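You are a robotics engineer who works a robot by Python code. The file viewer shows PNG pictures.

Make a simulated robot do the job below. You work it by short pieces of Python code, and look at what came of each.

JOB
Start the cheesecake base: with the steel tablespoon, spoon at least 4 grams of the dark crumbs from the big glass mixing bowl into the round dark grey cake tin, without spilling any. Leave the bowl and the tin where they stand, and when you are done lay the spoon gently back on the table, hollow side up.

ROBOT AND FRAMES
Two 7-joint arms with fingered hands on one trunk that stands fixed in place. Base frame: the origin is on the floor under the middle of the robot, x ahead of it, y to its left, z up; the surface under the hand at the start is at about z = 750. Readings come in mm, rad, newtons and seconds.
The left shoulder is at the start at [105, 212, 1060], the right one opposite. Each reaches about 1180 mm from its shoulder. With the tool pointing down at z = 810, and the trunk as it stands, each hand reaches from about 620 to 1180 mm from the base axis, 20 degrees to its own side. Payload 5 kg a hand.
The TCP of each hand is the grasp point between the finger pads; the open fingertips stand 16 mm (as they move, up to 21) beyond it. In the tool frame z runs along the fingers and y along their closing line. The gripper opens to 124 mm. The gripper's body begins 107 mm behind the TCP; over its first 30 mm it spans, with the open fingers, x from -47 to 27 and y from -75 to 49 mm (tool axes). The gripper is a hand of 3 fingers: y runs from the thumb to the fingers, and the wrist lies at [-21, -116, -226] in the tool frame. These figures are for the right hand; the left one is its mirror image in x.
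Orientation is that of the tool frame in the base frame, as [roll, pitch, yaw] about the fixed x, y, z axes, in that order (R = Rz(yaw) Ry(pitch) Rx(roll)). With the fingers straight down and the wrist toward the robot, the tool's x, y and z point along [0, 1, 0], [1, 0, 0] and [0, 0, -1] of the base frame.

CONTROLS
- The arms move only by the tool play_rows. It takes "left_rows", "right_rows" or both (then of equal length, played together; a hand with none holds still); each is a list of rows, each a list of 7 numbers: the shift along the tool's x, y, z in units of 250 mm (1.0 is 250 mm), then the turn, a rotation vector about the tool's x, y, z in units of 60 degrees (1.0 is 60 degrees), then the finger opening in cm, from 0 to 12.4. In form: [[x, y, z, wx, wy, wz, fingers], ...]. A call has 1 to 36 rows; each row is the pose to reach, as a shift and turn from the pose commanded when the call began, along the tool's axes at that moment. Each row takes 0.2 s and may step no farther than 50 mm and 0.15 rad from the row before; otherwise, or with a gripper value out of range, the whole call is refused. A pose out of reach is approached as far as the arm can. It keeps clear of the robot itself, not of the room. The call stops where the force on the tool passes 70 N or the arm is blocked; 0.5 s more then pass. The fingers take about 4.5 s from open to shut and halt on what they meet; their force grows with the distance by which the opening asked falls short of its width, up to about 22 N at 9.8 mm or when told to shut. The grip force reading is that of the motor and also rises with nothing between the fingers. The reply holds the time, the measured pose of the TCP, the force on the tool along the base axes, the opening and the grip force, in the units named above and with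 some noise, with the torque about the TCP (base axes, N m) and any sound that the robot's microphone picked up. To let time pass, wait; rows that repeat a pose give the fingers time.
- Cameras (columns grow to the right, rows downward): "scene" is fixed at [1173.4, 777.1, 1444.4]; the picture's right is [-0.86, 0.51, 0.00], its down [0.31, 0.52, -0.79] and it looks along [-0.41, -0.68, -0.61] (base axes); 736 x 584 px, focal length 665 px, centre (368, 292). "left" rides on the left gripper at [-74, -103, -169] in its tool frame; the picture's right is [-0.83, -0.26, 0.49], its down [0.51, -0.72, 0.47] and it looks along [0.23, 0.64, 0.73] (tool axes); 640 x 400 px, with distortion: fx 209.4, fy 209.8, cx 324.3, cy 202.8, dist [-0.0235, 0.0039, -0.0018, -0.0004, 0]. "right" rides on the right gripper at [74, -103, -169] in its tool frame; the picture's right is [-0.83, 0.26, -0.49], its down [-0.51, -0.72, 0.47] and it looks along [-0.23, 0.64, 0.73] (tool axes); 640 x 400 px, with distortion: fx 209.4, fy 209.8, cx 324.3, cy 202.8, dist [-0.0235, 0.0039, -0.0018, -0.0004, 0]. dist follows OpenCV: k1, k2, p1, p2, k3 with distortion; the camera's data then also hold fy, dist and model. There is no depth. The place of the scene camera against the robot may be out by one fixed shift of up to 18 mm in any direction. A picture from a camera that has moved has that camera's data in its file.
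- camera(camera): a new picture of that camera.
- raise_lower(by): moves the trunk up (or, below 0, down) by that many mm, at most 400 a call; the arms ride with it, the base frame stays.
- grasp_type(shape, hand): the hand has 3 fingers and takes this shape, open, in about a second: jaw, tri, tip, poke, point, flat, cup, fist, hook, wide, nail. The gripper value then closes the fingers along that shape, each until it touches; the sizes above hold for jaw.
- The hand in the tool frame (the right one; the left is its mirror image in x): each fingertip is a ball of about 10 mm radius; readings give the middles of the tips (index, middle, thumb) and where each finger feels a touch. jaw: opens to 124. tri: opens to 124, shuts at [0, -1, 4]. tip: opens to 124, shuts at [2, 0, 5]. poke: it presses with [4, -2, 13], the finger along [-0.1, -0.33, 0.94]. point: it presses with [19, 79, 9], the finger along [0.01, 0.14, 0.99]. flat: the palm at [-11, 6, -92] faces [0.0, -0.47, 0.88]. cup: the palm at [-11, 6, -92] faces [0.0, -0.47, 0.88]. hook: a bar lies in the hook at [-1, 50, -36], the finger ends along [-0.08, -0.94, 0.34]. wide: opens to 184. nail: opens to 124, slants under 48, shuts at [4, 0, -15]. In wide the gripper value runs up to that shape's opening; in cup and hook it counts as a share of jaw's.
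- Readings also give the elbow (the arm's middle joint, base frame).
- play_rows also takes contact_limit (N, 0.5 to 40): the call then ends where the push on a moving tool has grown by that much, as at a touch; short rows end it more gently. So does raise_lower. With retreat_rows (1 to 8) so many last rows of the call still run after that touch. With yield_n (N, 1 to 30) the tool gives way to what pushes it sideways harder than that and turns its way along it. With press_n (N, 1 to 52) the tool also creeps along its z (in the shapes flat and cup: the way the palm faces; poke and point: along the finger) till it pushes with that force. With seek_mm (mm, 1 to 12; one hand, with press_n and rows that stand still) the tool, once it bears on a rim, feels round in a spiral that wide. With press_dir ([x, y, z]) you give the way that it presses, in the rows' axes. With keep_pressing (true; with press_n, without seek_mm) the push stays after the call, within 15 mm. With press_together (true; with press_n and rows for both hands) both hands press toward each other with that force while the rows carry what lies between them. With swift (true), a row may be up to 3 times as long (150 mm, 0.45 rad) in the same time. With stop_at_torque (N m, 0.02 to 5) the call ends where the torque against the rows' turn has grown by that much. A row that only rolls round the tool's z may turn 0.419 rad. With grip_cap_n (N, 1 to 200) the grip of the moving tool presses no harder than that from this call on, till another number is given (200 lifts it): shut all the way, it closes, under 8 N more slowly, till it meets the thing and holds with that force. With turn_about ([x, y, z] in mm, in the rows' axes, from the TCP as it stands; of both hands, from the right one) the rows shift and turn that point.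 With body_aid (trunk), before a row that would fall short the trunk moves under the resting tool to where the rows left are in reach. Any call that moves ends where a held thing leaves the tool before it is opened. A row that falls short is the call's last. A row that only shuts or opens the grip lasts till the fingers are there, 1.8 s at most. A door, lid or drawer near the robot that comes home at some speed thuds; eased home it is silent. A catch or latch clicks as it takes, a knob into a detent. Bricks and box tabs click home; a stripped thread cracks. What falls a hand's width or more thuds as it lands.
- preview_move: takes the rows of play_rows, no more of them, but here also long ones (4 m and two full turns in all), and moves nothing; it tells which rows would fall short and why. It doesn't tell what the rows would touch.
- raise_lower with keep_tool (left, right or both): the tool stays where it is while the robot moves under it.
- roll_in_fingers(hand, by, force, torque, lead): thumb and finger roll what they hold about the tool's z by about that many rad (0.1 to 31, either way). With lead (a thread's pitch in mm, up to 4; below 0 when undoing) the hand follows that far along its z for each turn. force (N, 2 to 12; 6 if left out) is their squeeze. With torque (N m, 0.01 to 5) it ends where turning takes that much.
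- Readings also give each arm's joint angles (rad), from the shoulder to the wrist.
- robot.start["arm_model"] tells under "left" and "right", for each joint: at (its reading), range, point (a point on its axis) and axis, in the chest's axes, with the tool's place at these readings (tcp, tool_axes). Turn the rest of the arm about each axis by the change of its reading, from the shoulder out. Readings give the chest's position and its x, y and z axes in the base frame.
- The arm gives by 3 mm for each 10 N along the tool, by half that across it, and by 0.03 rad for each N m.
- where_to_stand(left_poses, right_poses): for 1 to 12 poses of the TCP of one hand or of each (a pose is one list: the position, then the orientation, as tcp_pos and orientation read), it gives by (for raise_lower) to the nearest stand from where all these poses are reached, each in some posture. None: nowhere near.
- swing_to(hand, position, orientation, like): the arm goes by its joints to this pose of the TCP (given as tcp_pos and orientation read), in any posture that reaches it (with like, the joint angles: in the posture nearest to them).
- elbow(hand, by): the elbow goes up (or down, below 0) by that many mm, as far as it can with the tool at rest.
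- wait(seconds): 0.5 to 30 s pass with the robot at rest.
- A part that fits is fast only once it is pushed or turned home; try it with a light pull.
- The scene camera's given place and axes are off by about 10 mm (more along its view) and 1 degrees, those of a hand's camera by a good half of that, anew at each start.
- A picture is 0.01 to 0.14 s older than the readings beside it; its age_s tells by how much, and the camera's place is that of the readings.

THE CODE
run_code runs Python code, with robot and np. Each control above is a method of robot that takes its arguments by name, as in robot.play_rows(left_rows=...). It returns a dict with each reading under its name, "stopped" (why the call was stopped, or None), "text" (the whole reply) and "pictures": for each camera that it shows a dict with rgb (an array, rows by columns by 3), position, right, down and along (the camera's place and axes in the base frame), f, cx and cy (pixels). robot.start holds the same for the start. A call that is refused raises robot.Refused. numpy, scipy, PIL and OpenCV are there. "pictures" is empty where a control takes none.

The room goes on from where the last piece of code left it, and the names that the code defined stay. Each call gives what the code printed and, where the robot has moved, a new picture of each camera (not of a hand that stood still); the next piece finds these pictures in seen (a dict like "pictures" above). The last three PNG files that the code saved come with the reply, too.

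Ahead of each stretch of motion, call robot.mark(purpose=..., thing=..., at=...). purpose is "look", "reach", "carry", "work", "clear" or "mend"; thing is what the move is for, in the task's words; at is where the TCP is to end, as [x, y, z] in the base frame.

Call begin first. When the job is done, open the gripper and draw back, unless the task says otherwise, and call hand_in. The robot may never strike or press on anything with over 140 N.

Request:
begin()

```text
The code runs in /workdir/runs/start0.
t: 0.0
left_tcp_pos: [559.4, 430.9, 979.1]
left_orientation: [-3.141, 0.001, 1.569]
left_contact_force: [-0.4, -0.4, -0.6]
left_torque: [0.0, -0.01, 0.0]
left_opening: 123.7
left_grasp_force: 0.1
left_shape: jaw
left_fingertips: [[-9.1, 70.9, 4.0], [15.9, 70.9, 5.3], [-0.3, -71.8, 2.4]]
left_joint angles: [0.698, 1.365, 0.475, 2.306, 1.353, -1.583, 0.627]
left_elbow: [140.2, 682.2, 976.5]
right_tcp_pos: [594.0, -85.4, 1042.7]
right_orientation: [-3.141, 0.0, 1.571]
right_contact_force: [-0.8, -0.5, -0.1]
right_torque: [-0.03, -0.02, -0.02]
right_opening: 123.8
right_grasp_force: 0.0
right_shape: jaw
right_fingertips: [[9.2, 71.1, 3.9], [-15.8, 72.5, 5.2], [-0.2, -72.2, 1.7]]
right_joint angles: [2.161, 0.693, -0.93, 2.304, -1.902, 2.009, -1.78]
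right_elbow: [492.9, -494.0, 1055.5]
trunk travel left (down, up): [-248.0, 315.0]
chest position: [89.0, 0.2, 1071.8]
chest axes: [[0.7935, 0.0, -0.6085], [0.0, 1.0, 0.0], [0.6085, 0.0, 0.7935]]
at 0 s; pictures: scene, right, left
```

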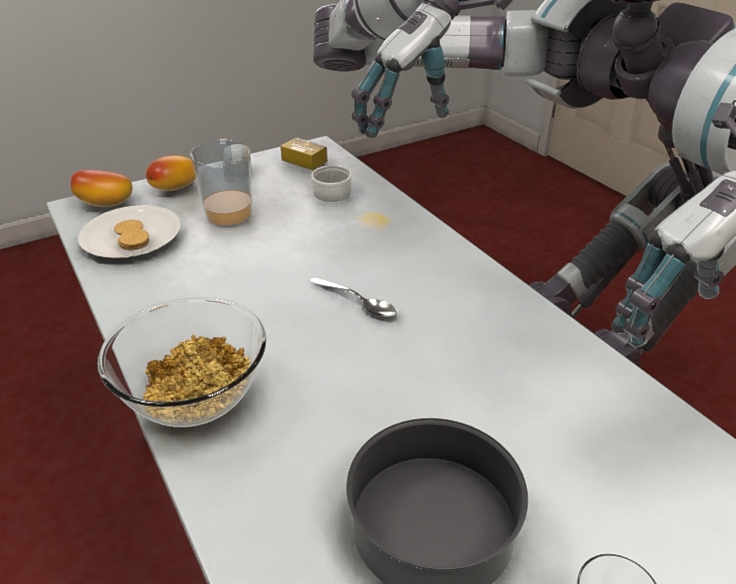

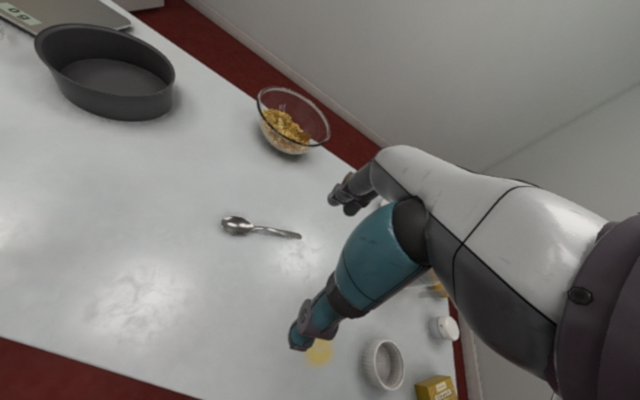

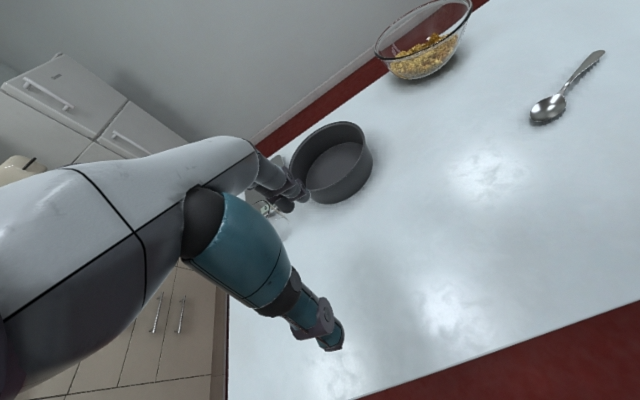

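```python
import cv2, json
from PIL import Image
S=robot.start
print(S.keys())
for k,p in S['pictures'].items():
    print(k,{a:(np.round(b,4).tolist() if not isinstance(b,str) else b) for a,b in p.items() if a!='rgb'})
print(S['arm_model'])
P0=S['pictures']
def crop(p,x0,y0,x1,y1,s,name,grid=10):
    im=p['rgb'][y0:y1,x0:x1].astype(np.uint8)
    im=cv2.resize(im,None,fx=s,fy=s,interpolation=cv2.INTER_CUBIC)
    im=np.ascontiguousarray(im)
    if grid:
        for x in range((x0//grid+1)*grid,x1,grid):
            X=int((x-x0+0.5)*s); cv2.line(im,(X,0),(X,8),(255,0,0),1)
            if x%(2*grid)==0: cv2.putText(im,str(x),(X-12,20),0,0.4,(255,0,0),1)
        for y in range((y0//grid+1)*grid,y1,grid):
            Y=int((y-y0+0.5)*s); cv2.line(im,(0,Y),(8,Y),(255,0,0),1)
            if y%(2*grid)==0: cv2.putText(im,str(y),(10,Y+4),0,0.4,(255,0,0),1)
    Image.fromarray(im).save(name)
crop(P0['scene'],295,260,415,335,9,'a.png')
crop(P0['left'],510,35,620,135,8,'b.png')
crop(P0['right'],210,195,315,255,10,'c.png')
```

```text
dict_keys(['stopped', 'text', 't', 'left_tcp_pos', 'left_orientation', 'left_contact_force', 'left_torque', 'left_opening', 'left_grasp_force', 'left_shape', 'left_fingertips', 'left_joint angles', 'left_elbow', 'right_tcp_pos', 'right_orientation', 'right_contact_force', 'right_torque', 'right_opening', 'right_grasp_force', 'right_shape', 'right_fingertips', 'right_joint angles', 'right_elbow', 'trunk travel left (down, up)', 'chest position', 'chest axes', 'pictures', 'arm_model'])
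scene {'position': [1173.4, 777.1, 1444.4], 'right': [-0.8578, 0.514, 0.0], 'down': [0.3123, 0.5211, -0.7943], 'along': [-0.4083, -0.6813, -0.6075], 'f': 664.8, 'cx': 368.0, 'cy': 292.0, 'age_s': 0.11}
right {'position': [492.0, -11.1, 1210.4], 'right': [0.262, -0.8305, 0.4916], 'down': [-0.722, -0.5067, -0.4712], 'along': [0.6404, -0.2314, -0.7323], 'f': 209.4, 'cx': 324.3, 'cy': 202.8, 'fy': 209.8, 'dist': [-0.0235, 0.0039, -0.0018, -0.0004, 0.0], 'model': 'radial', 'age_s': 0.022}
left {'position': [455.5, 357.2, 1148.7], 'right': [-0.2626, -0.8307, -0.4909], 'down': [-0.7216, 0.5067, -0.4717], 'along': [0.6406, 0.2303, -0.7325], 'f': 209.4, 'cx': 324.3, 'cy': 202.8, 'fy': 209.8, 'dist': [-0.0235, 0.0039, -0.0018, -0.0004, 0.0], 'model': 'radial', 'age_s': 0.047}
{'left': {'at': [0.69743, 1.36432, 0.47508, 2.30488, 1.3535, -1.58354, 0.62622], 'range': [[-1.15192, 2.96706], [-0.40143, 2.56563], [-2.56563, 2.56563], [0.03491, 2.51327], [-2.86234, 2.86234], [-2.00713, 2.00713], [-3.00197, 3.00197]], 'point': [[20.0, 127.9, 0.0], [20.0, 211.7, 0.0], [38.9, 352.2, -22.6], [97.1, 683.3, -42.4], [139.0, 628.9, 86.2], [200.4, 452.9, 321.7], [253.4, 452.9, 307.0]], 'axis': [[0.0, -1.0, 0.0], [0.7665, 0.0, 0.6422], [-0.1317, -0.9788, 0.1572], [0.9095, -0.1823, -0.3735], [-0.2044, 0.586, -0.7841], [-0.1572, -0.8102, -0.5646], [-0.9635, 0.0003, 0.2678]], 'slides': [False, False, False, False, False, False, False], 'tcp': [429.5, 431.5, 213.1], 'tool_axes': [[0.0003, 1.0, -0.0002], [0.7937, -0.0001, 0.6083], [0.6083, -0.0003, -0.7937]]}, 'right': {'at': [2.16002, 0.69342, -0.93096, 2.30418, -1.90154, 2.008, -1.78006], 'range': [[-1.15192, 2.96706], [-0.40143, 2.56563], [-2.56563, 2.56563], [0.03491, 2.51327], [-2.86234, 2.86234], [-2.00713, 2.00713], [-3.00197, 3.00197]], 'point':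 [[20.0, -128.0, 0.0], [20.0, -211.7, 0.0], [111.8, -303.5, 61.3], [329.3, -495.3, 232.5], [298.0, -372.3, 304.3], [190.6, -106.2, 392.7], [243.6, -106.2, 378.0]], 'axis': [[0.0, -1.0, 0.0], [0.5557, 0.0, -0.8314], [0.6394, -0.6391, 0.4274], [-0.763, -0.4592, 0.4549], [-0.3578, 0.8862, 0.2943], [-0.2612, 0.2076, -0.9427], [0.9637, 0.0, -0.2671]], 'slides': [False, False, False, False, False, False, False], 'tcp': [419.8, -84.9, 284.3], 'tool_axes': [[0.0, 1.0, -0.0001], [0.7932, 0.0001, 0.6089], [0.6089, 0.0, -0.7932]]}}
at 0 s; pictures: a.png, b.png, c.png
```

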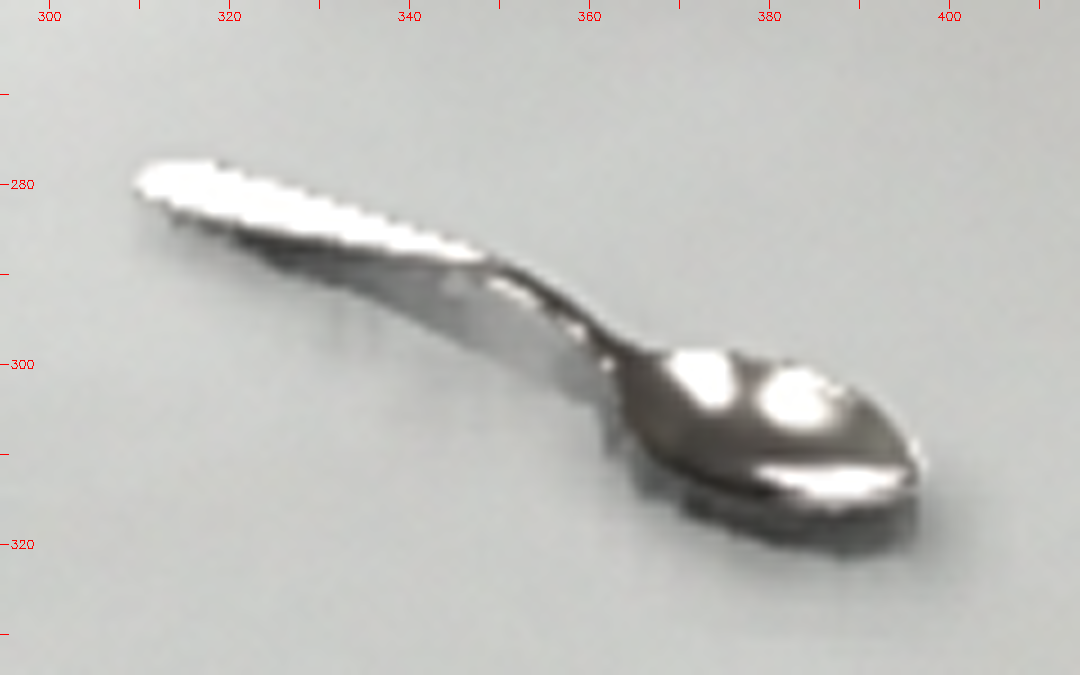

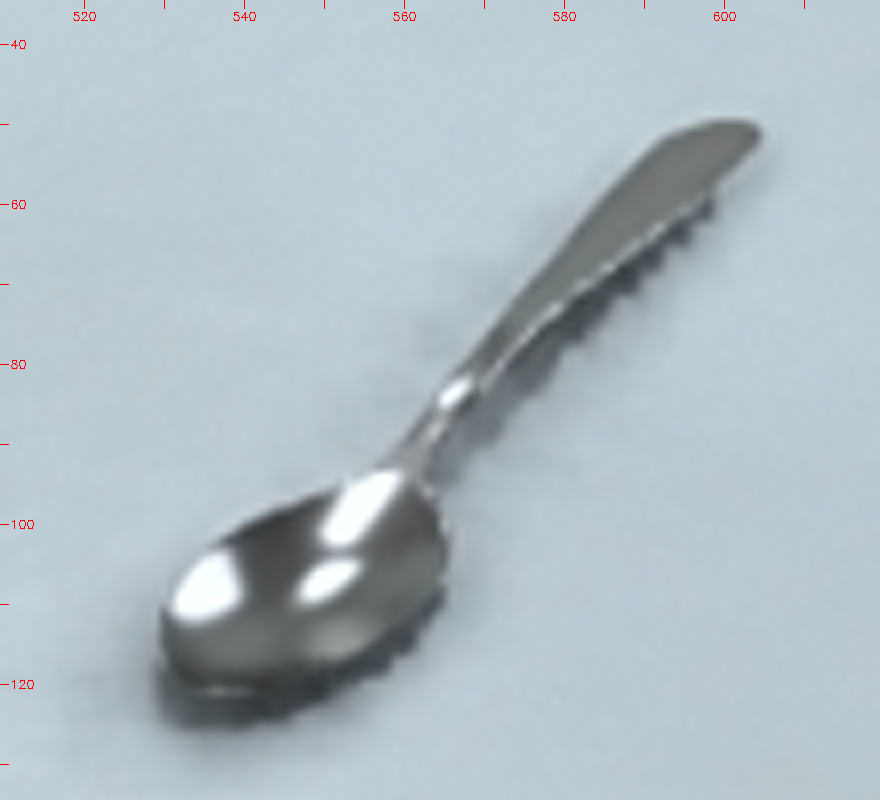

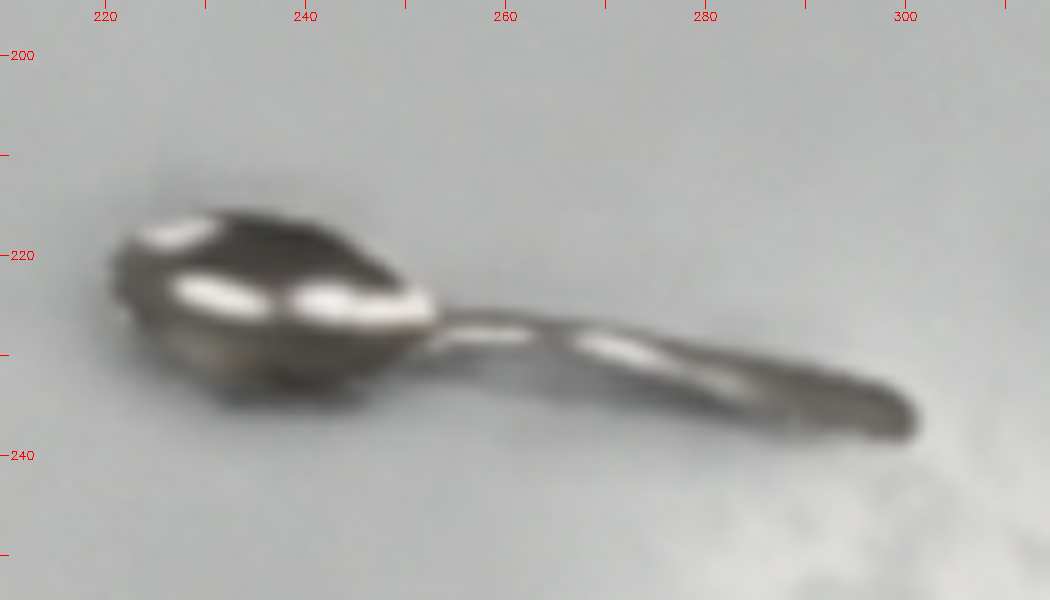

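```python
from scipy.spatial.transform import Rotation as Rot
from scipy.optimize import least_squares
np.set_printoptions(precision=3,suppress=True,linewidth=160)
def KK(p): return np.array([[p['f'],0,p['cx']],[0,p.get('fy',p['f']),p['cy']],[0,0,1.]]), np.array(p.get('dist',[0,0,0,0,0]),float)
def RC(p): return np.array([p['right'],p['down'],p['along']],float).T
def ray(p,uv):
    K,D=KK(p)
    n=cv2.undistortPointsIter(np.array([[uv]],float),K,D,None,None,(3,50,1e-9))[0,0]
    d=RC(p)@np.array([n[0],n[1],1]); return np.array(p['position'],float),d/np.linalg.norm(d)
def onz(p,uv,z):
    o,d=ray(p,uv); return o+d*(z-o[2])/d[2]
def proj(p,X):
    X=np.atleast_2d(np.array(X,float)); K,D=KK(p)
    c=(X-np.array(p['position']))@RC(p)
    return cv2.projectPoints(c,np.zeros(3),np.zeros(3),K,D)[0][:,0]
def tri(obs):
    A=np.zeros((3,3));b=np.zeros(3)
    for p,uv in obs:
        o,d=ray(p,uv);M=np.eye(3)-np.outer(d,d);A+=M;b+=M@o
    X=np.linalg.solve(A,b)
    return X,[np.round(proj(p,X)[0]-uv,1) for p,uv in obs]
sc,le,ri=P0['scene'],P0['left'],P0['right']
for nm,o in dict(end=[(sc,(309.5,279.5)),(le,(604,50)),(ri,(301,237))],tip=[(sc,(396.5,313)),(le,(531,118)),(ri,(220.5,221.5))],neck=[(sc,(363.5,299.5)),(le,(560,93.5)),(ri,(253,227))]).items():
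    print(nm,tri(o),tri(o[1:]),[onz(p,uv,755) for p,uv in o])
crop(P0['scene'],85,280,285,440,5,'a.png')
crop(P0['left'],360,0,490,100,8,'b.png')
crop(P0['right'],245,75,345,170,9,'c.png')
```

```text
end (array([ 763.75 , -129.492,  734.865]), [array([-4.1, -7.6]), array([-5.2,  8.8]), array([-1.1, -0.7])]) (array([ 758.252, -128.627,  751.269]), [array([1.9, 1.1]), array([ 0.4, -1.4])]) [array([779.364, -79.556, 755.   ]), array([ 759.821, -125.408,  755.   ]), array([ 752.002, -127.911,  755.   ])]
tip (array([697.392,  56.451, 752.304]), [array([-5.7, -5.6]), array([0.7, 8. ]), array([-1.2, -3.4])]) (array([697.702,  51.619, 760.308]), [array([4.4, 3. ]), array([ 1.5, -3.9])]) [array([699.108,  76.569, 755.   ]), array([711.34 ,  46.353, 755.   ]), array([690.609,  50.033, 755.   ])]
neck (array([720.097, -10.501, 747.169]), [array([-4.8, -6.4]), array([-2.8,  7.4]), array([-1.2, -1.3])]) (array([717.797, -13.364, 759.042]), [array([2.3, 1.5]), array([ 0.7, -1.9])]) [array([727.224,  17.873, 755.   ]), array([725.898, -18.242, 755.   ]), array([714.835, -14.21 , 755.   ])]
at 0 s; pictures: a.png, b.png, c.png
```

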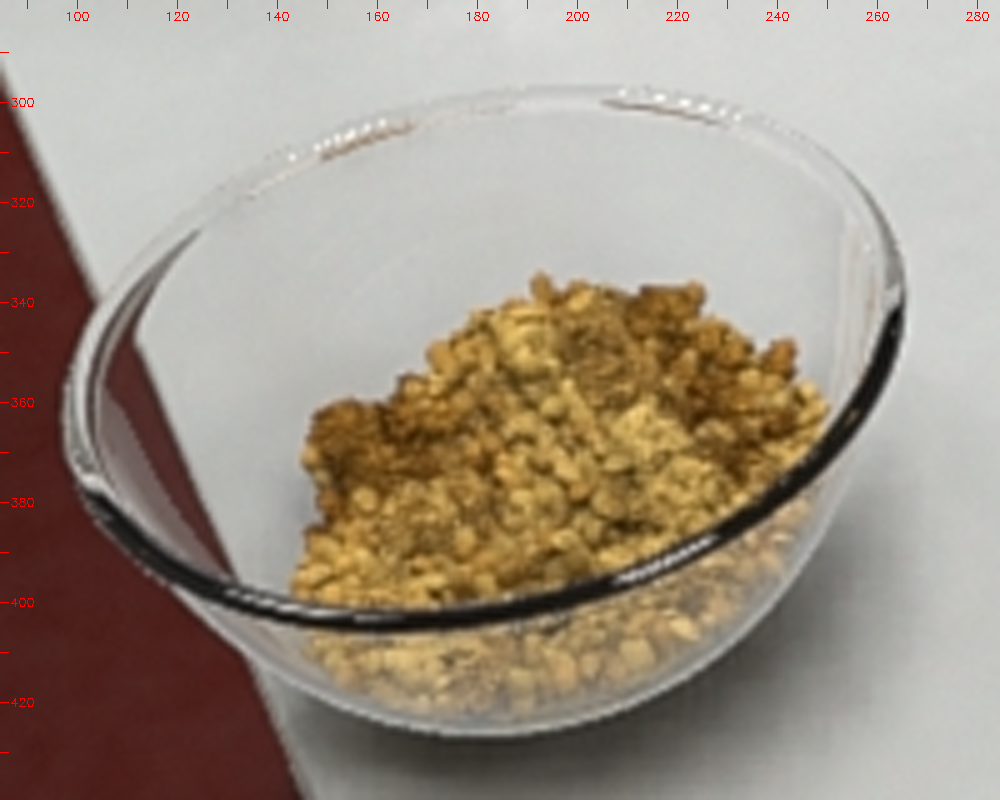

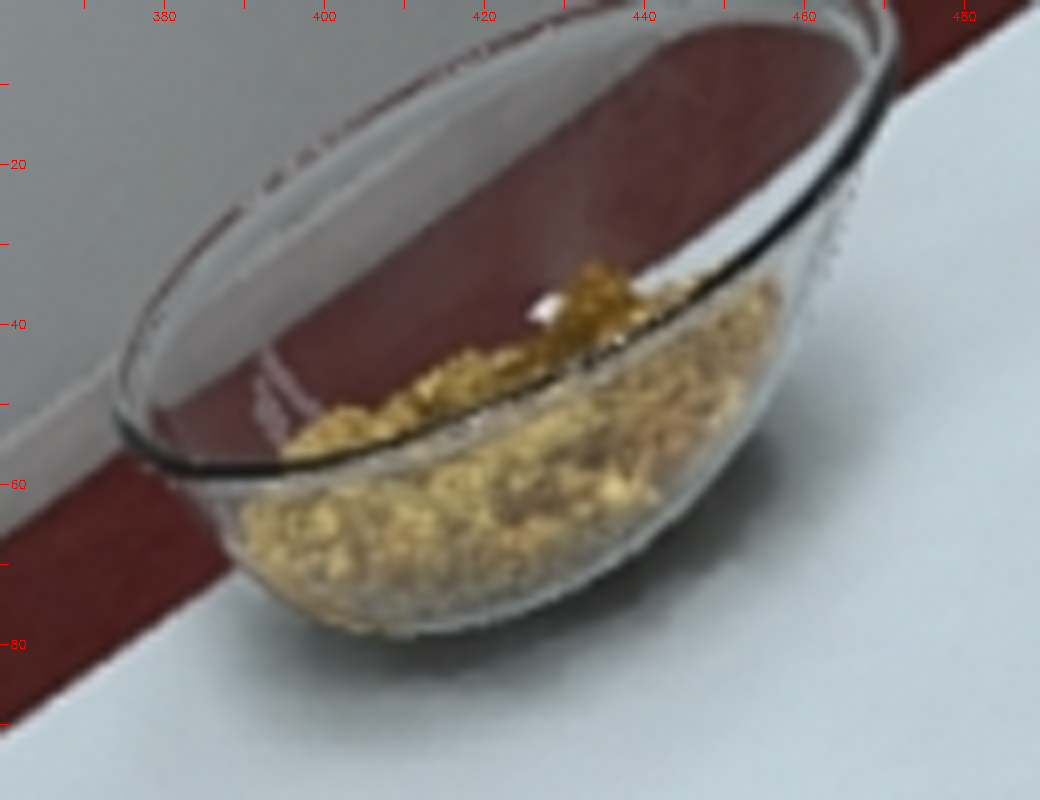

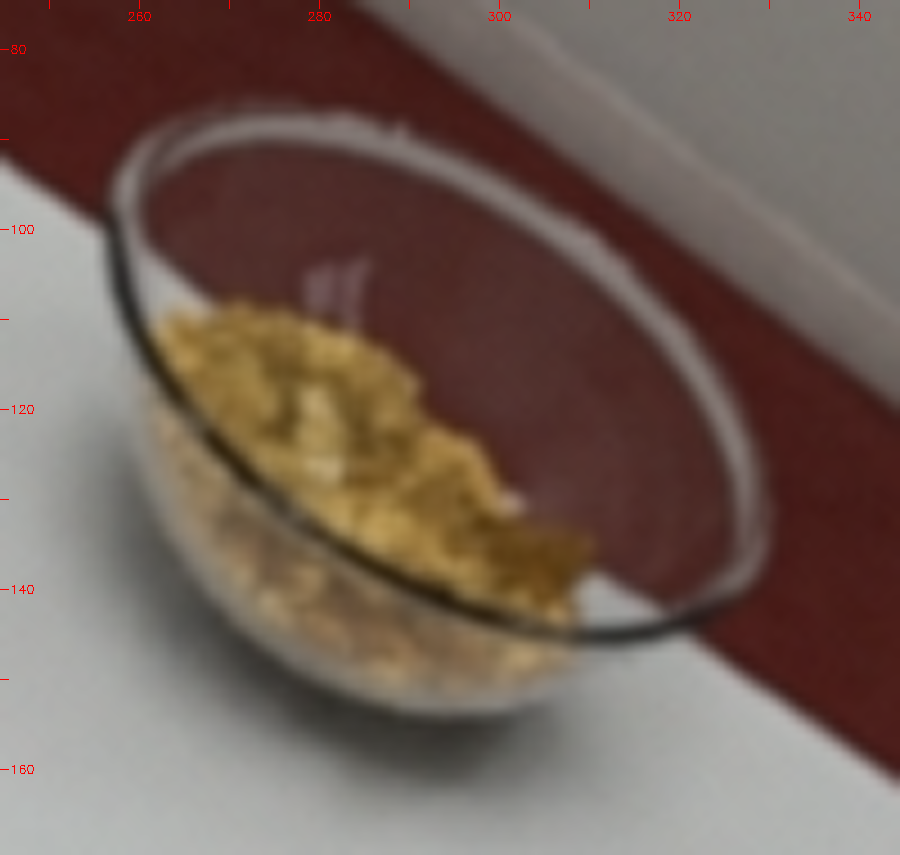

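```python
crop(P0['scene'],335,405,545,584,5,'a.png')
crop(P0['left'],230,110,390,250,7,'b.png')
crop(P0['right'],0,0,190,135,6,'c.png')
```

```text
at 0 s; pictures: a.png, b.png, c.png
```

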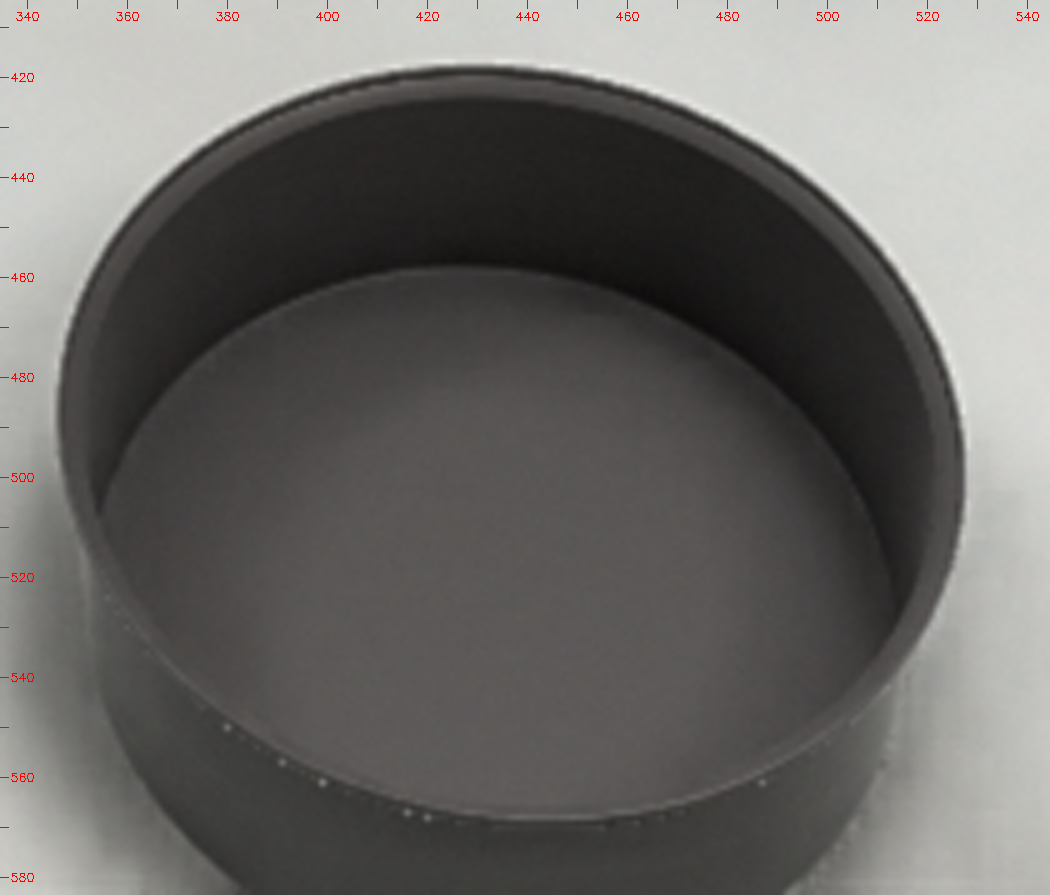

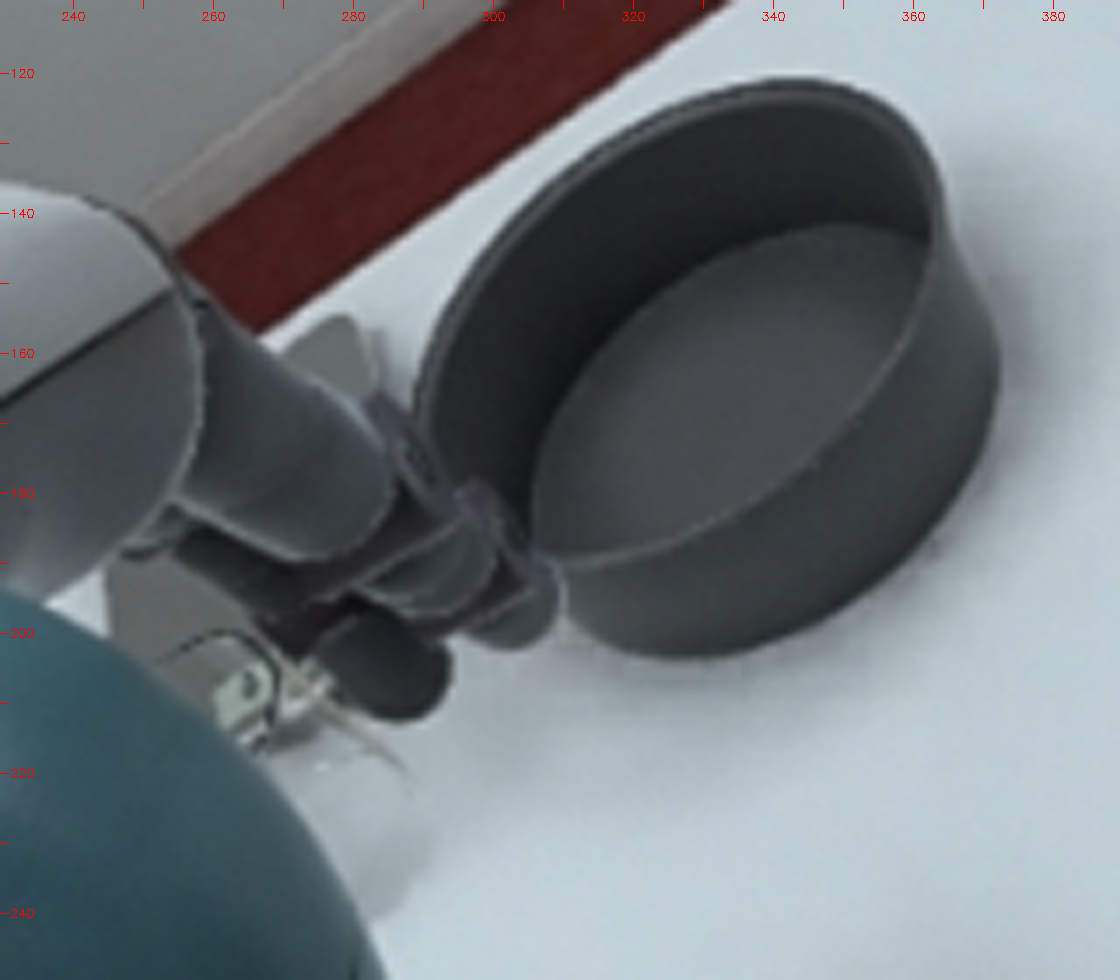

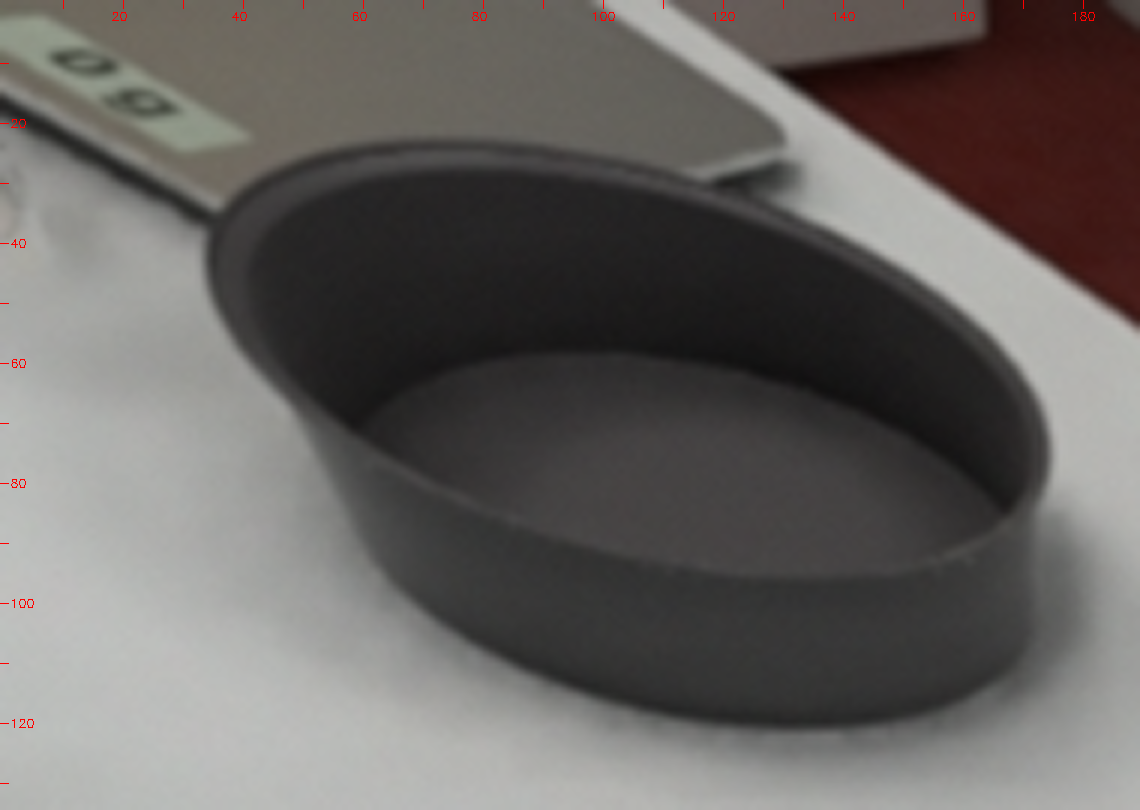

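```python
crop(P0['scene'],270,60,470,240,5,'d.png')
crop(P0['scene'],590,230,736,370,7,'e.png')
crop(P0['right'],280,270,480,400,5,'f.png')
```

```text
at 0 s; pictures: d.png, e.png, f.png
```

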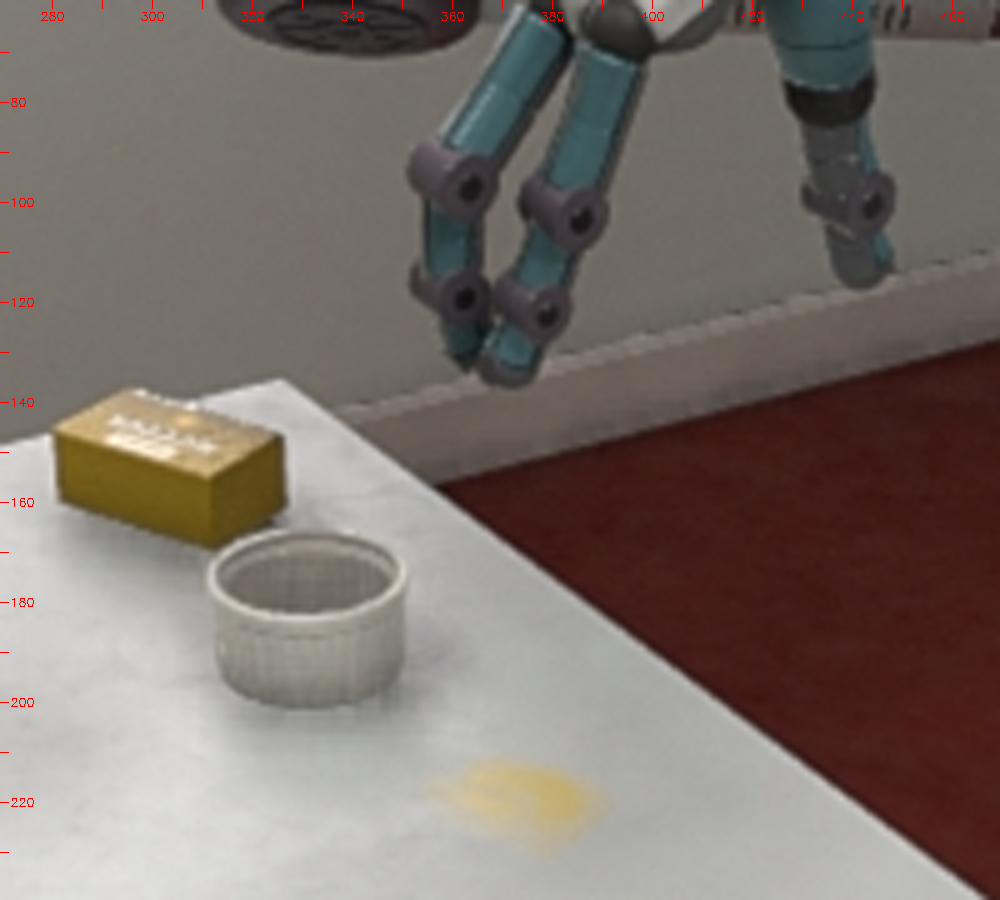

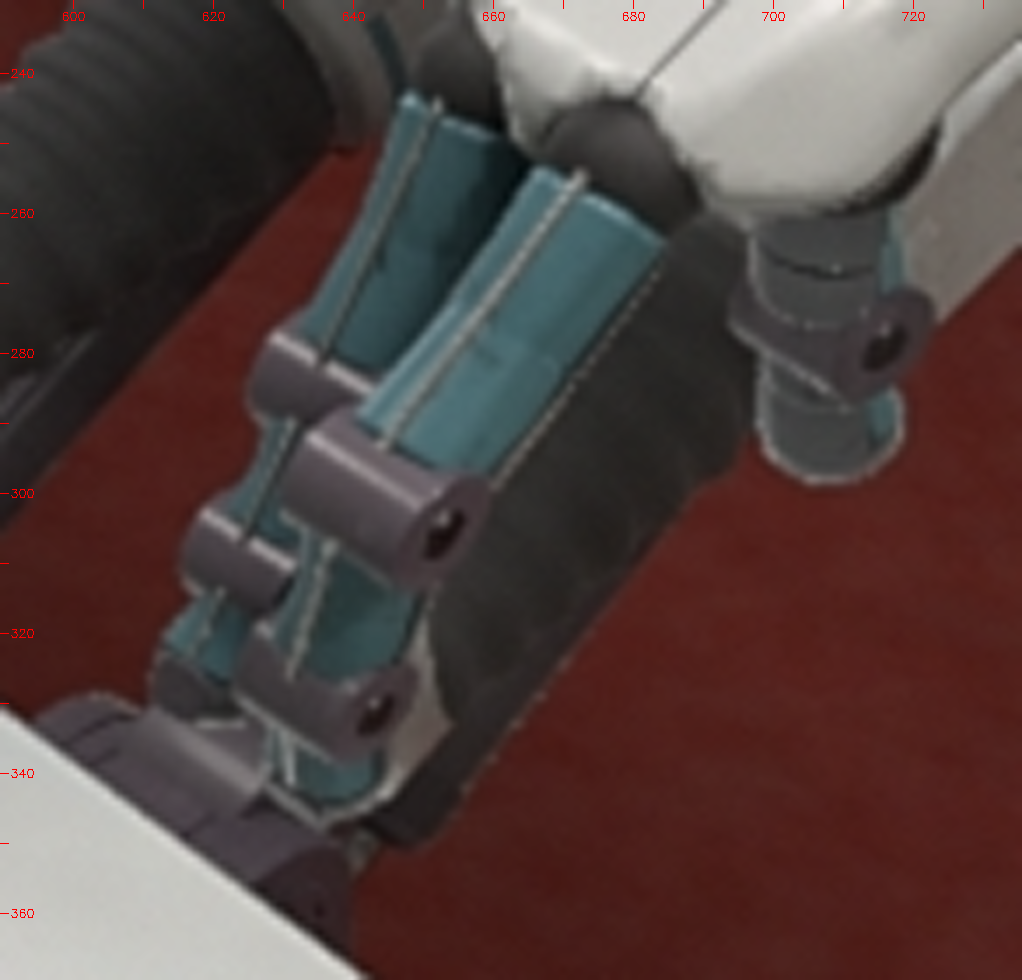

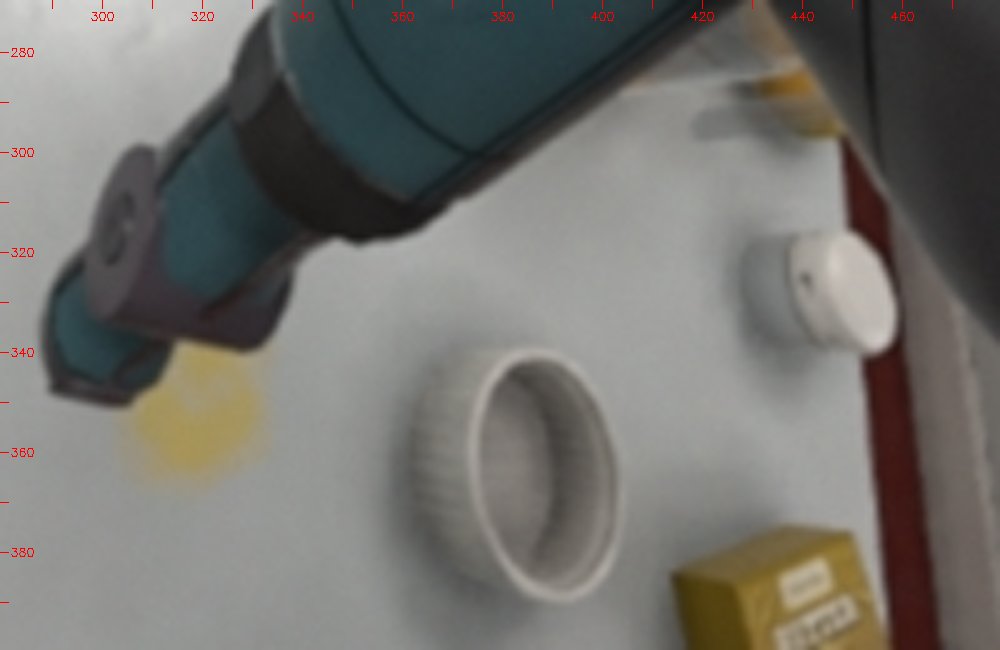

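```python
def cp(pts,x0,y0,s): return np.array(pts,float)/s+[x0-0.5,y0-0.5]
def Rof(o): return Rot.from_euler('xyz',o).as_matrix()
circ={
'bowl':[('scene',cp([(64,420),(97,302),(200,200),(330,130),(480,92),(600,84),(720,101),(820,153),(885,225),(907,300),(890,378),(830,462),(730,540),(600,598),(480,627),(370,634),(240,613),(150,568),(85,497)],85,280,5)),
 ('left',cp([(112,400),(140,316),(240,205),(380,92),(560,4),(899,50),(885,125),(820,215),(700,315),(560,390),(400,450),(250,481),(160,470),(122,440)],360,0,8)),
 ('right',cp([(106,215),(125,153),(190,112),(280,103),(400,122),(520,175),(620,250),(700,330),(755,430),(772,520),(750,595),(690,633),(610,646),(500,630),(380,582),(260,502),(160,392),(115,300)],245,75,9))],
'tin':[('scene',cp([(57,410),(85,285),(180,163),(320,87),(480,63),(640,88),(800,170),(920,305),(966,465),(945,590),(865,716),(740,793),(560,826),(408,813),(282,763),(150,655),(80,535)],335,405,5)),
 ('left',cp([(414,400),(450,300),(540,195),(660,110),(790,76),(880,103),(935,170),(938,255),(900,350),(815,460),(700,540),(590,570)],230,110,7)),
 ('right',cp([(206,260),(235,195),(330,152),(460,139),(620,157),(780,205),(920,280),(1020,370),(1050,455),(1025,520),(940,567),(800,581),(640,565),(510,522),(370,462),(260,370)],0,0,6))],
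'tinfloor':[('scene',cp([(102,510),(180,385),(320,290),(470,264),(640,298),(790,400),(880,545)],335,405,5)),
 ('left',cp([(532,510),(560,400),(640,305),(750,243),(850,224),(920,240)],230,110,7)),
 ('right',cp([(358,425),(450,370),(600,350),(780,378),(920,440),(1005,510)],0,0,6))],
'tinbase':[('left',cp([(1000,370),(975,470),(900,563),(800,630),(690,658),(600,640)],230,110,7)),
 ('right',cp([(385,575),(480,650),(620,705),(800,730),(940,710),(1015,665)],0,0,6)),
 ('scene',cp([(115,740),(170,825),(235,888),(800,880),(860,800)],335,405,5))],
'ram':[('scene',cp([(206,578),(240,540),(310,527),(380,542),(409,578),(380,612),(310,627),(240,612)],270,60,5)),
 ('right',cp([(468,460),(480,385),(525,347),(585,385),(622,480),(612,565),(565,602),(505,570)],280,270,5))]}
def edge(p,a,b,n=12,w=7):
    im=p['rgb'].astype(np.float32)[:,:,1]; a=np.array(a,float);b=np.array(b,float)
    t=(b-a)/np.linalg.norm(b-a); nn=np.array([-t[1],t[0]]); out=[]
    from scipy.ndimage import map_coordinates
    for s in np.linspace(0,1,n):
        c=a+(b-a)*s; k=np.arange(-w,w,0.25); q=c+k[:,None]*nn
        v=map_coordinates(im,[q[:,1],q[:,0]],order=1,mode='nearest'); g=np.abs(np.gradient(v)); g=np.where(g>0.4*g.max(),g,0)
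        out.append(c+nn*(g@k)/g.sum())
    return np.array(out)
lines={'near':[('scene',edge(sc,(365,162),(520,279))),('scene',edge(sc,(650,373),(728,434))),('left',edge(le,(370,396),(630,303))),('right',edge(ri,(8,339),(185,397)))],
'far':[('scene',edge(sc,(64,245),(98,325))),('scene',edge(sc,(146,440),(204,576))),('left',edge(le,(272,153),(384,75))),('right',edge(ri,(135,17),(250,95))),('right',edge(ri,(328,150),(352,166),4))],
'end':[('scene',edge(sc,(52,202),(68,198),4,4)),('scene',edge(sc,(256,153),(276,148),4,4)),('right',edge(ri,(453,348),(455,372),5,4))]}
pts={'end':[('scene',(309.5,279.5)),('left',(604,50.2)),('right',(301,237))],'tip':[('scene',(396.3,313.5)),('left',(531,118)),('right',(220.5,221.5))],'neck':[('scene',(363.5,299.5)),('left',(560,93.5)),('right',(253,227))],
'stain':[('scene',(374,220)),('right',(318.5,352))]}
Rt={h:Rof(S[h+'_orientation']) for h in('left','right')}
def tipw(h,i): return np.array(S[h+'_tcp_pos'])+Rt[h]@np.array(S[h+'_fingertips'][i])
known=[('scene',tipw('right',0),(371.5,131)),('scene',tipw('right',2),(441.3,111)),('scene',tipw('left',2),(708,289)),('scene',tipw('left',0),(620,326)),('scene',tipw('left',1),(637,338)),
 ('left',tipw('left',0),(302,194.5)),('left',tipw('left',1),(286,204.5)),('right',tipw('right',2),(300.5,336))]
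for c,X,uv in known: print(c,proj(P0[c],X),uv)
def corr(p,d):
    q=dict(p); R=RC(p); R2=R@Rot.from_rotvec(d[3:]).as_matrix()
    q['position']=np.array(p['position'])+R@d[:3]; q['right'],q['down'],q['along']=R2.T; return q
cn=list(circ); ln=list(lines); pn=list(pts)
def unpack(x):
    D={'scene':x[0:6],'left':x[6:12],'right':x[12:18]}; zt=x[18]; i=19
    C={k:x[i+4*j:i+4*j+4] for j,k in enumerate(cn)}; i+=4*len(cn)
    L={k:x[i+2*j:i+2*j+2] for j,k in enumerate(ln)}; i+=2*len(ln)
    Pp={k:x[i+3*j:i+3*j+3] for j,k in enumerate(pn)}
    return D,zt,C,L,Pp
def rays(p,uv):
    K,D=KK(p); n=cv2.undistortPointsIter(np.array(uv,float)[:,None],K,D,None,None,(3,50,1e-9))[:,0]
    return np.c_[n,np.ones(len(n))]@RC(p).T
def onzs(p,uv,z):
    d=rays(p,uv);o=np.array(p['position']);return o+d*((z-o[2])/d[:,2])[:,None]
def planeres(p,uv,z,fn):
    f0=fn(onzs(p,uv,z));g=np.hypot(fn(onzs(p,uv+[.3,0],z))-f0,fn(onzs(p,uv+[0,.3],z))-f0)/.3
    return f0/g
def res(x):
    D,zt,C,L,Pp=unpack(x); Q={k:corr(P0[k],D[k]) for k in D}; r=[]
    r+=list(D['scene'][:3]/12)+list(D['scene'][3:]/0.015)
    for h in('left','right'): r+=list(D[h][:3]/4)+list(D[h][3:]/0.009)
    r.append((zt-750)/4); r.append((C['tinbase'][2]-zt-1)/1.5); r+=list((C['tinbase'][:2]-C['tin'][:2])/0.7)+list((C['tinfloor'][:2]-C['tin'][:2])/0.7)
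    for k in cn:
        c=C[k]
        for cam,uv in circ[k]: r+=list(planeres(Q[cam],uv,c[2],lambda X:np.hypot(X[:,0]-c[0],X[:,1]-c[1])-c[3])/0.8)
    for k in ln:
        l=L[k]
        for cam,uv in lines[k]: r+=list(planeres(Q[cam],uv,zt,lambda X:X[:,0]*np.cos(l[0])+X[:,1]*np.sin(l[0])-l[1])/0.8)
    r.append((L['near'][0]-L['far'][0])/0.001)
    for k in pn:
        for cam,uv in pts[k]: r+=list((proj(Q[cam],Pp[k])[0]-uv)/1.0)
    r.append((Pp['stain'][2]-zt)/1)
    for cam,X,uv in known: r+=list((proj(Q[cam],X)[0]-uv)/1.5)
    return np.array(r)
x0=np.r_[np.zeros(18),750, 1000,100,850,110, 800,420,820,105, 800,420,755,100, 800,420,750,100, 600,-400,790,45, 0,450,0,1100,1.57,-700, 758,-128,752,697,52,760,718,-13,760,570,-300,750]
sol=least_squares(res,x0,loss='soft_l1',x_scale='jac'); D,zt,C,L,Pp=unpack(sol.x)
print(np.sqrt(np.mean(sol.fun**2)),np.abs(sol.fun).max());print(D,zt,C,L,Pp,sep='\n'); print(sol.fun[-40:])
```

```text
scene [[366.353 111.441]] (371.5, 131)
scene [[437.881  90.738]] (441.3, 111)
scene [[708.871 272.714]] (708, 289)
scene [[619.349 307.94 ]] (620, 326)
scene [[636.544 321.079]] (637, 338)
left [[312.579 193.254]] (302, 194.5)
left [[296.728 204.166]] (286, 204.5)
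right [[306.736 327.049]] (300.5, 336)
0.5590760570677547 2.98481918331899
{'scene': array([ -5.118,  -9.574, -19.1  ,   0.014,  -0.003,  -0.001]), 'left': array([11.022, -2.705,  5.038, -0.004,  0.005, -0.001]), 'right': array([ 3.74 , -6.807,  0.349, -0.002, -0.002, -0.009])}
748.731498747388
{'bowl': array([1046.385,   47.225,  849.324,  114.93 ]), 'tin': array([867.825, 406.225, 824.291, 104.927]), 'tinfloor': array([867.739, 406.372, 755.788,  97.298]), 'tinbase': array([868.165, 406.158, 750.586,  98.487]), 'ram': array([ 570.043, -408.074,  795.041,   45.143])}
{'near': array([  0.002, 428.973]), 'far': array([   0.002, 1130.921]), 'end': array([   1.575, -700.747])}
{'end': array([ 761.707, -136.087,  746.648]), 'tip': array([695.597,  52.894, 767.813]), 'neck': array([717.245, -15.323, 761.133]), 'stain': array([ 546.797, -259.838,  748.441])}
[-0.224  0.617 -0.124 -0.912 -0.246  1.308  1.626 -0.932 -0.06   1.044  0.803 -0.594 -2.985  0.221  0.026 -0.269 -0.22   0.185  0.389  0.56  -0.788  0.168
 -0.511 -0.291  0.105 -0.245  0.158 -0.742 -0.325  0.941 -0.059 -0.455 -0.17   0.226  0.051 -0.002  0.1    0.702  0.467 -0.481]
at 0 s; pictures: none, as the robot has not moved
```

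```python
Q={k:corr(P0[k],D[k]) for k in D}
B=C['bowl']
sil={'scene':cp([(180,600),(215,640),(260,675),(320,706),(400,730),(480,738),(560,731),(640,708),(720,668),(780,615),(825,550),(855,480),(875,420)],85,280,5),
'left':cp([(190,500),(230,560),(290,610),(350,632),(410,637),(500,617),(600,570),(690,500),(760,410),(810,310),(850,210)],360,0,8),
'right':cp([(125,380),(135,460),(160,545),(220,630),(300,688),(380,712),(450,718),(530,700),(590,665)],245,75,9)}
for z in range(749,850,6):
    print(z,[round(float(np.min(np.linalg.norm(onzs(Q[k],sil[k],z)[:,:2]-B[:2],axis=1))),1) for k in sil])
# spoon centre line: intersect with the vertical plane through end and tip
e=np.array([760,-132.]);t=np.array([696,53.]);u=(t-e)/np.linalg.norm(t-e);nrm=np.array([u[1],-u[0],0])
cl=cp([(135,183),(180,187),(240,203),(300,218),(360,232),(420,247),(480,262),(530,285),(580,325),(620,360),(770,425),(918,480)],295,260,9)
for uv in cl:
    o,d=ray(Q['scene'],uv);X=o+d*((np.r_[e,0]-o)@nrm)/(d@nrm);print('s,z',round((X[:2]-e)@u,1),round(X[2],1))
def ortho(p,c,ux,w,h,z,s=4):
    ux=np.array([ux[0],ux[1],0.]);uy=np.array([ux[1],-ux[0],0])
    a,b=np.meshgrid((np.arange(w*s)/s-w/2),(np.arange(h*s)/s-h/2))
    X=np.r_[c[:2],0]+a[...,None]*ux+b[...,None]*uy; X[...,2]=z(a) if callable(z) else z
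    uv=proj(p,X.reshape(-1,3)).reshape(h*s,w*s,2).astype(np.float32)
    im=cv2.remap(p['rgb'].astype(np.uint8),uv[...,0],uv[...,1],cv2.INTER_CUBIC)
    for i in range(-(w//20)*10,w//2+1,10):
        for j in range(-(h//20)*10,h//2+1,10):
            cv2.circle(im,(int((i+w/2)*s),int((j+h/2)*s)),2 if (i%50==0 and j%50==0) else 1,(255,0,0),-1)
    return im
zf=lambda a:np.interp(a+100,[0,20,95,110,130,197],[752,753,770,769,762,764])
Image.fromarray(np.vstack([ortho(Q[k],e+100*u,u,240,70,zf) for k in Q])).save('a.png')
Image.fromarray(np.hstack([ortho(Q[k],B,[0,-1],240,240,795,2) for k in Q])).save('b.png')
```

```text
749 [59.1, 51.4, 61.7]
755 [64.9, 60.0, 67.4]
761 [70.7, 68.6, 72.5]
767 [76.0, 75.1, 77.1]
773 [81.2, 80.5, 80.2]
779 [85.9, 84.1, 83.0]
785 [90.0, 88.7, 86.1]
791 [93.9, 91.9, 87.0]
797 [96.6, 93.5, 88.6]
803 [98.6, 96.4, 90.7]
809 [100.7, 99.5, 93.5]
815 [102.2, 99.5, 96.7]
821 [104.2, 100.9, 100.3]
827 [106.5, 103.7, 104.4]
833 [109.2, 107.7, 108.9]
839 [112.0, 112.9, 113.6]
845 [115.0, 119.0, 118.7]
s,z -6.4 744.6
s,z 6.9 749.6
s,z 24.0 753.5
s,z 40.8 757.6
s,z 57.3 761.8
s,z 73.6 765.8
s,z 89.5 769.6
s,z 102.5 770.2
s,z 115.3 766.7
s,z 125.5 763.1
s,z 163.0 765.9
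s,z 198.5 770.8
at 0 s; pictures: a.png, b.png
```

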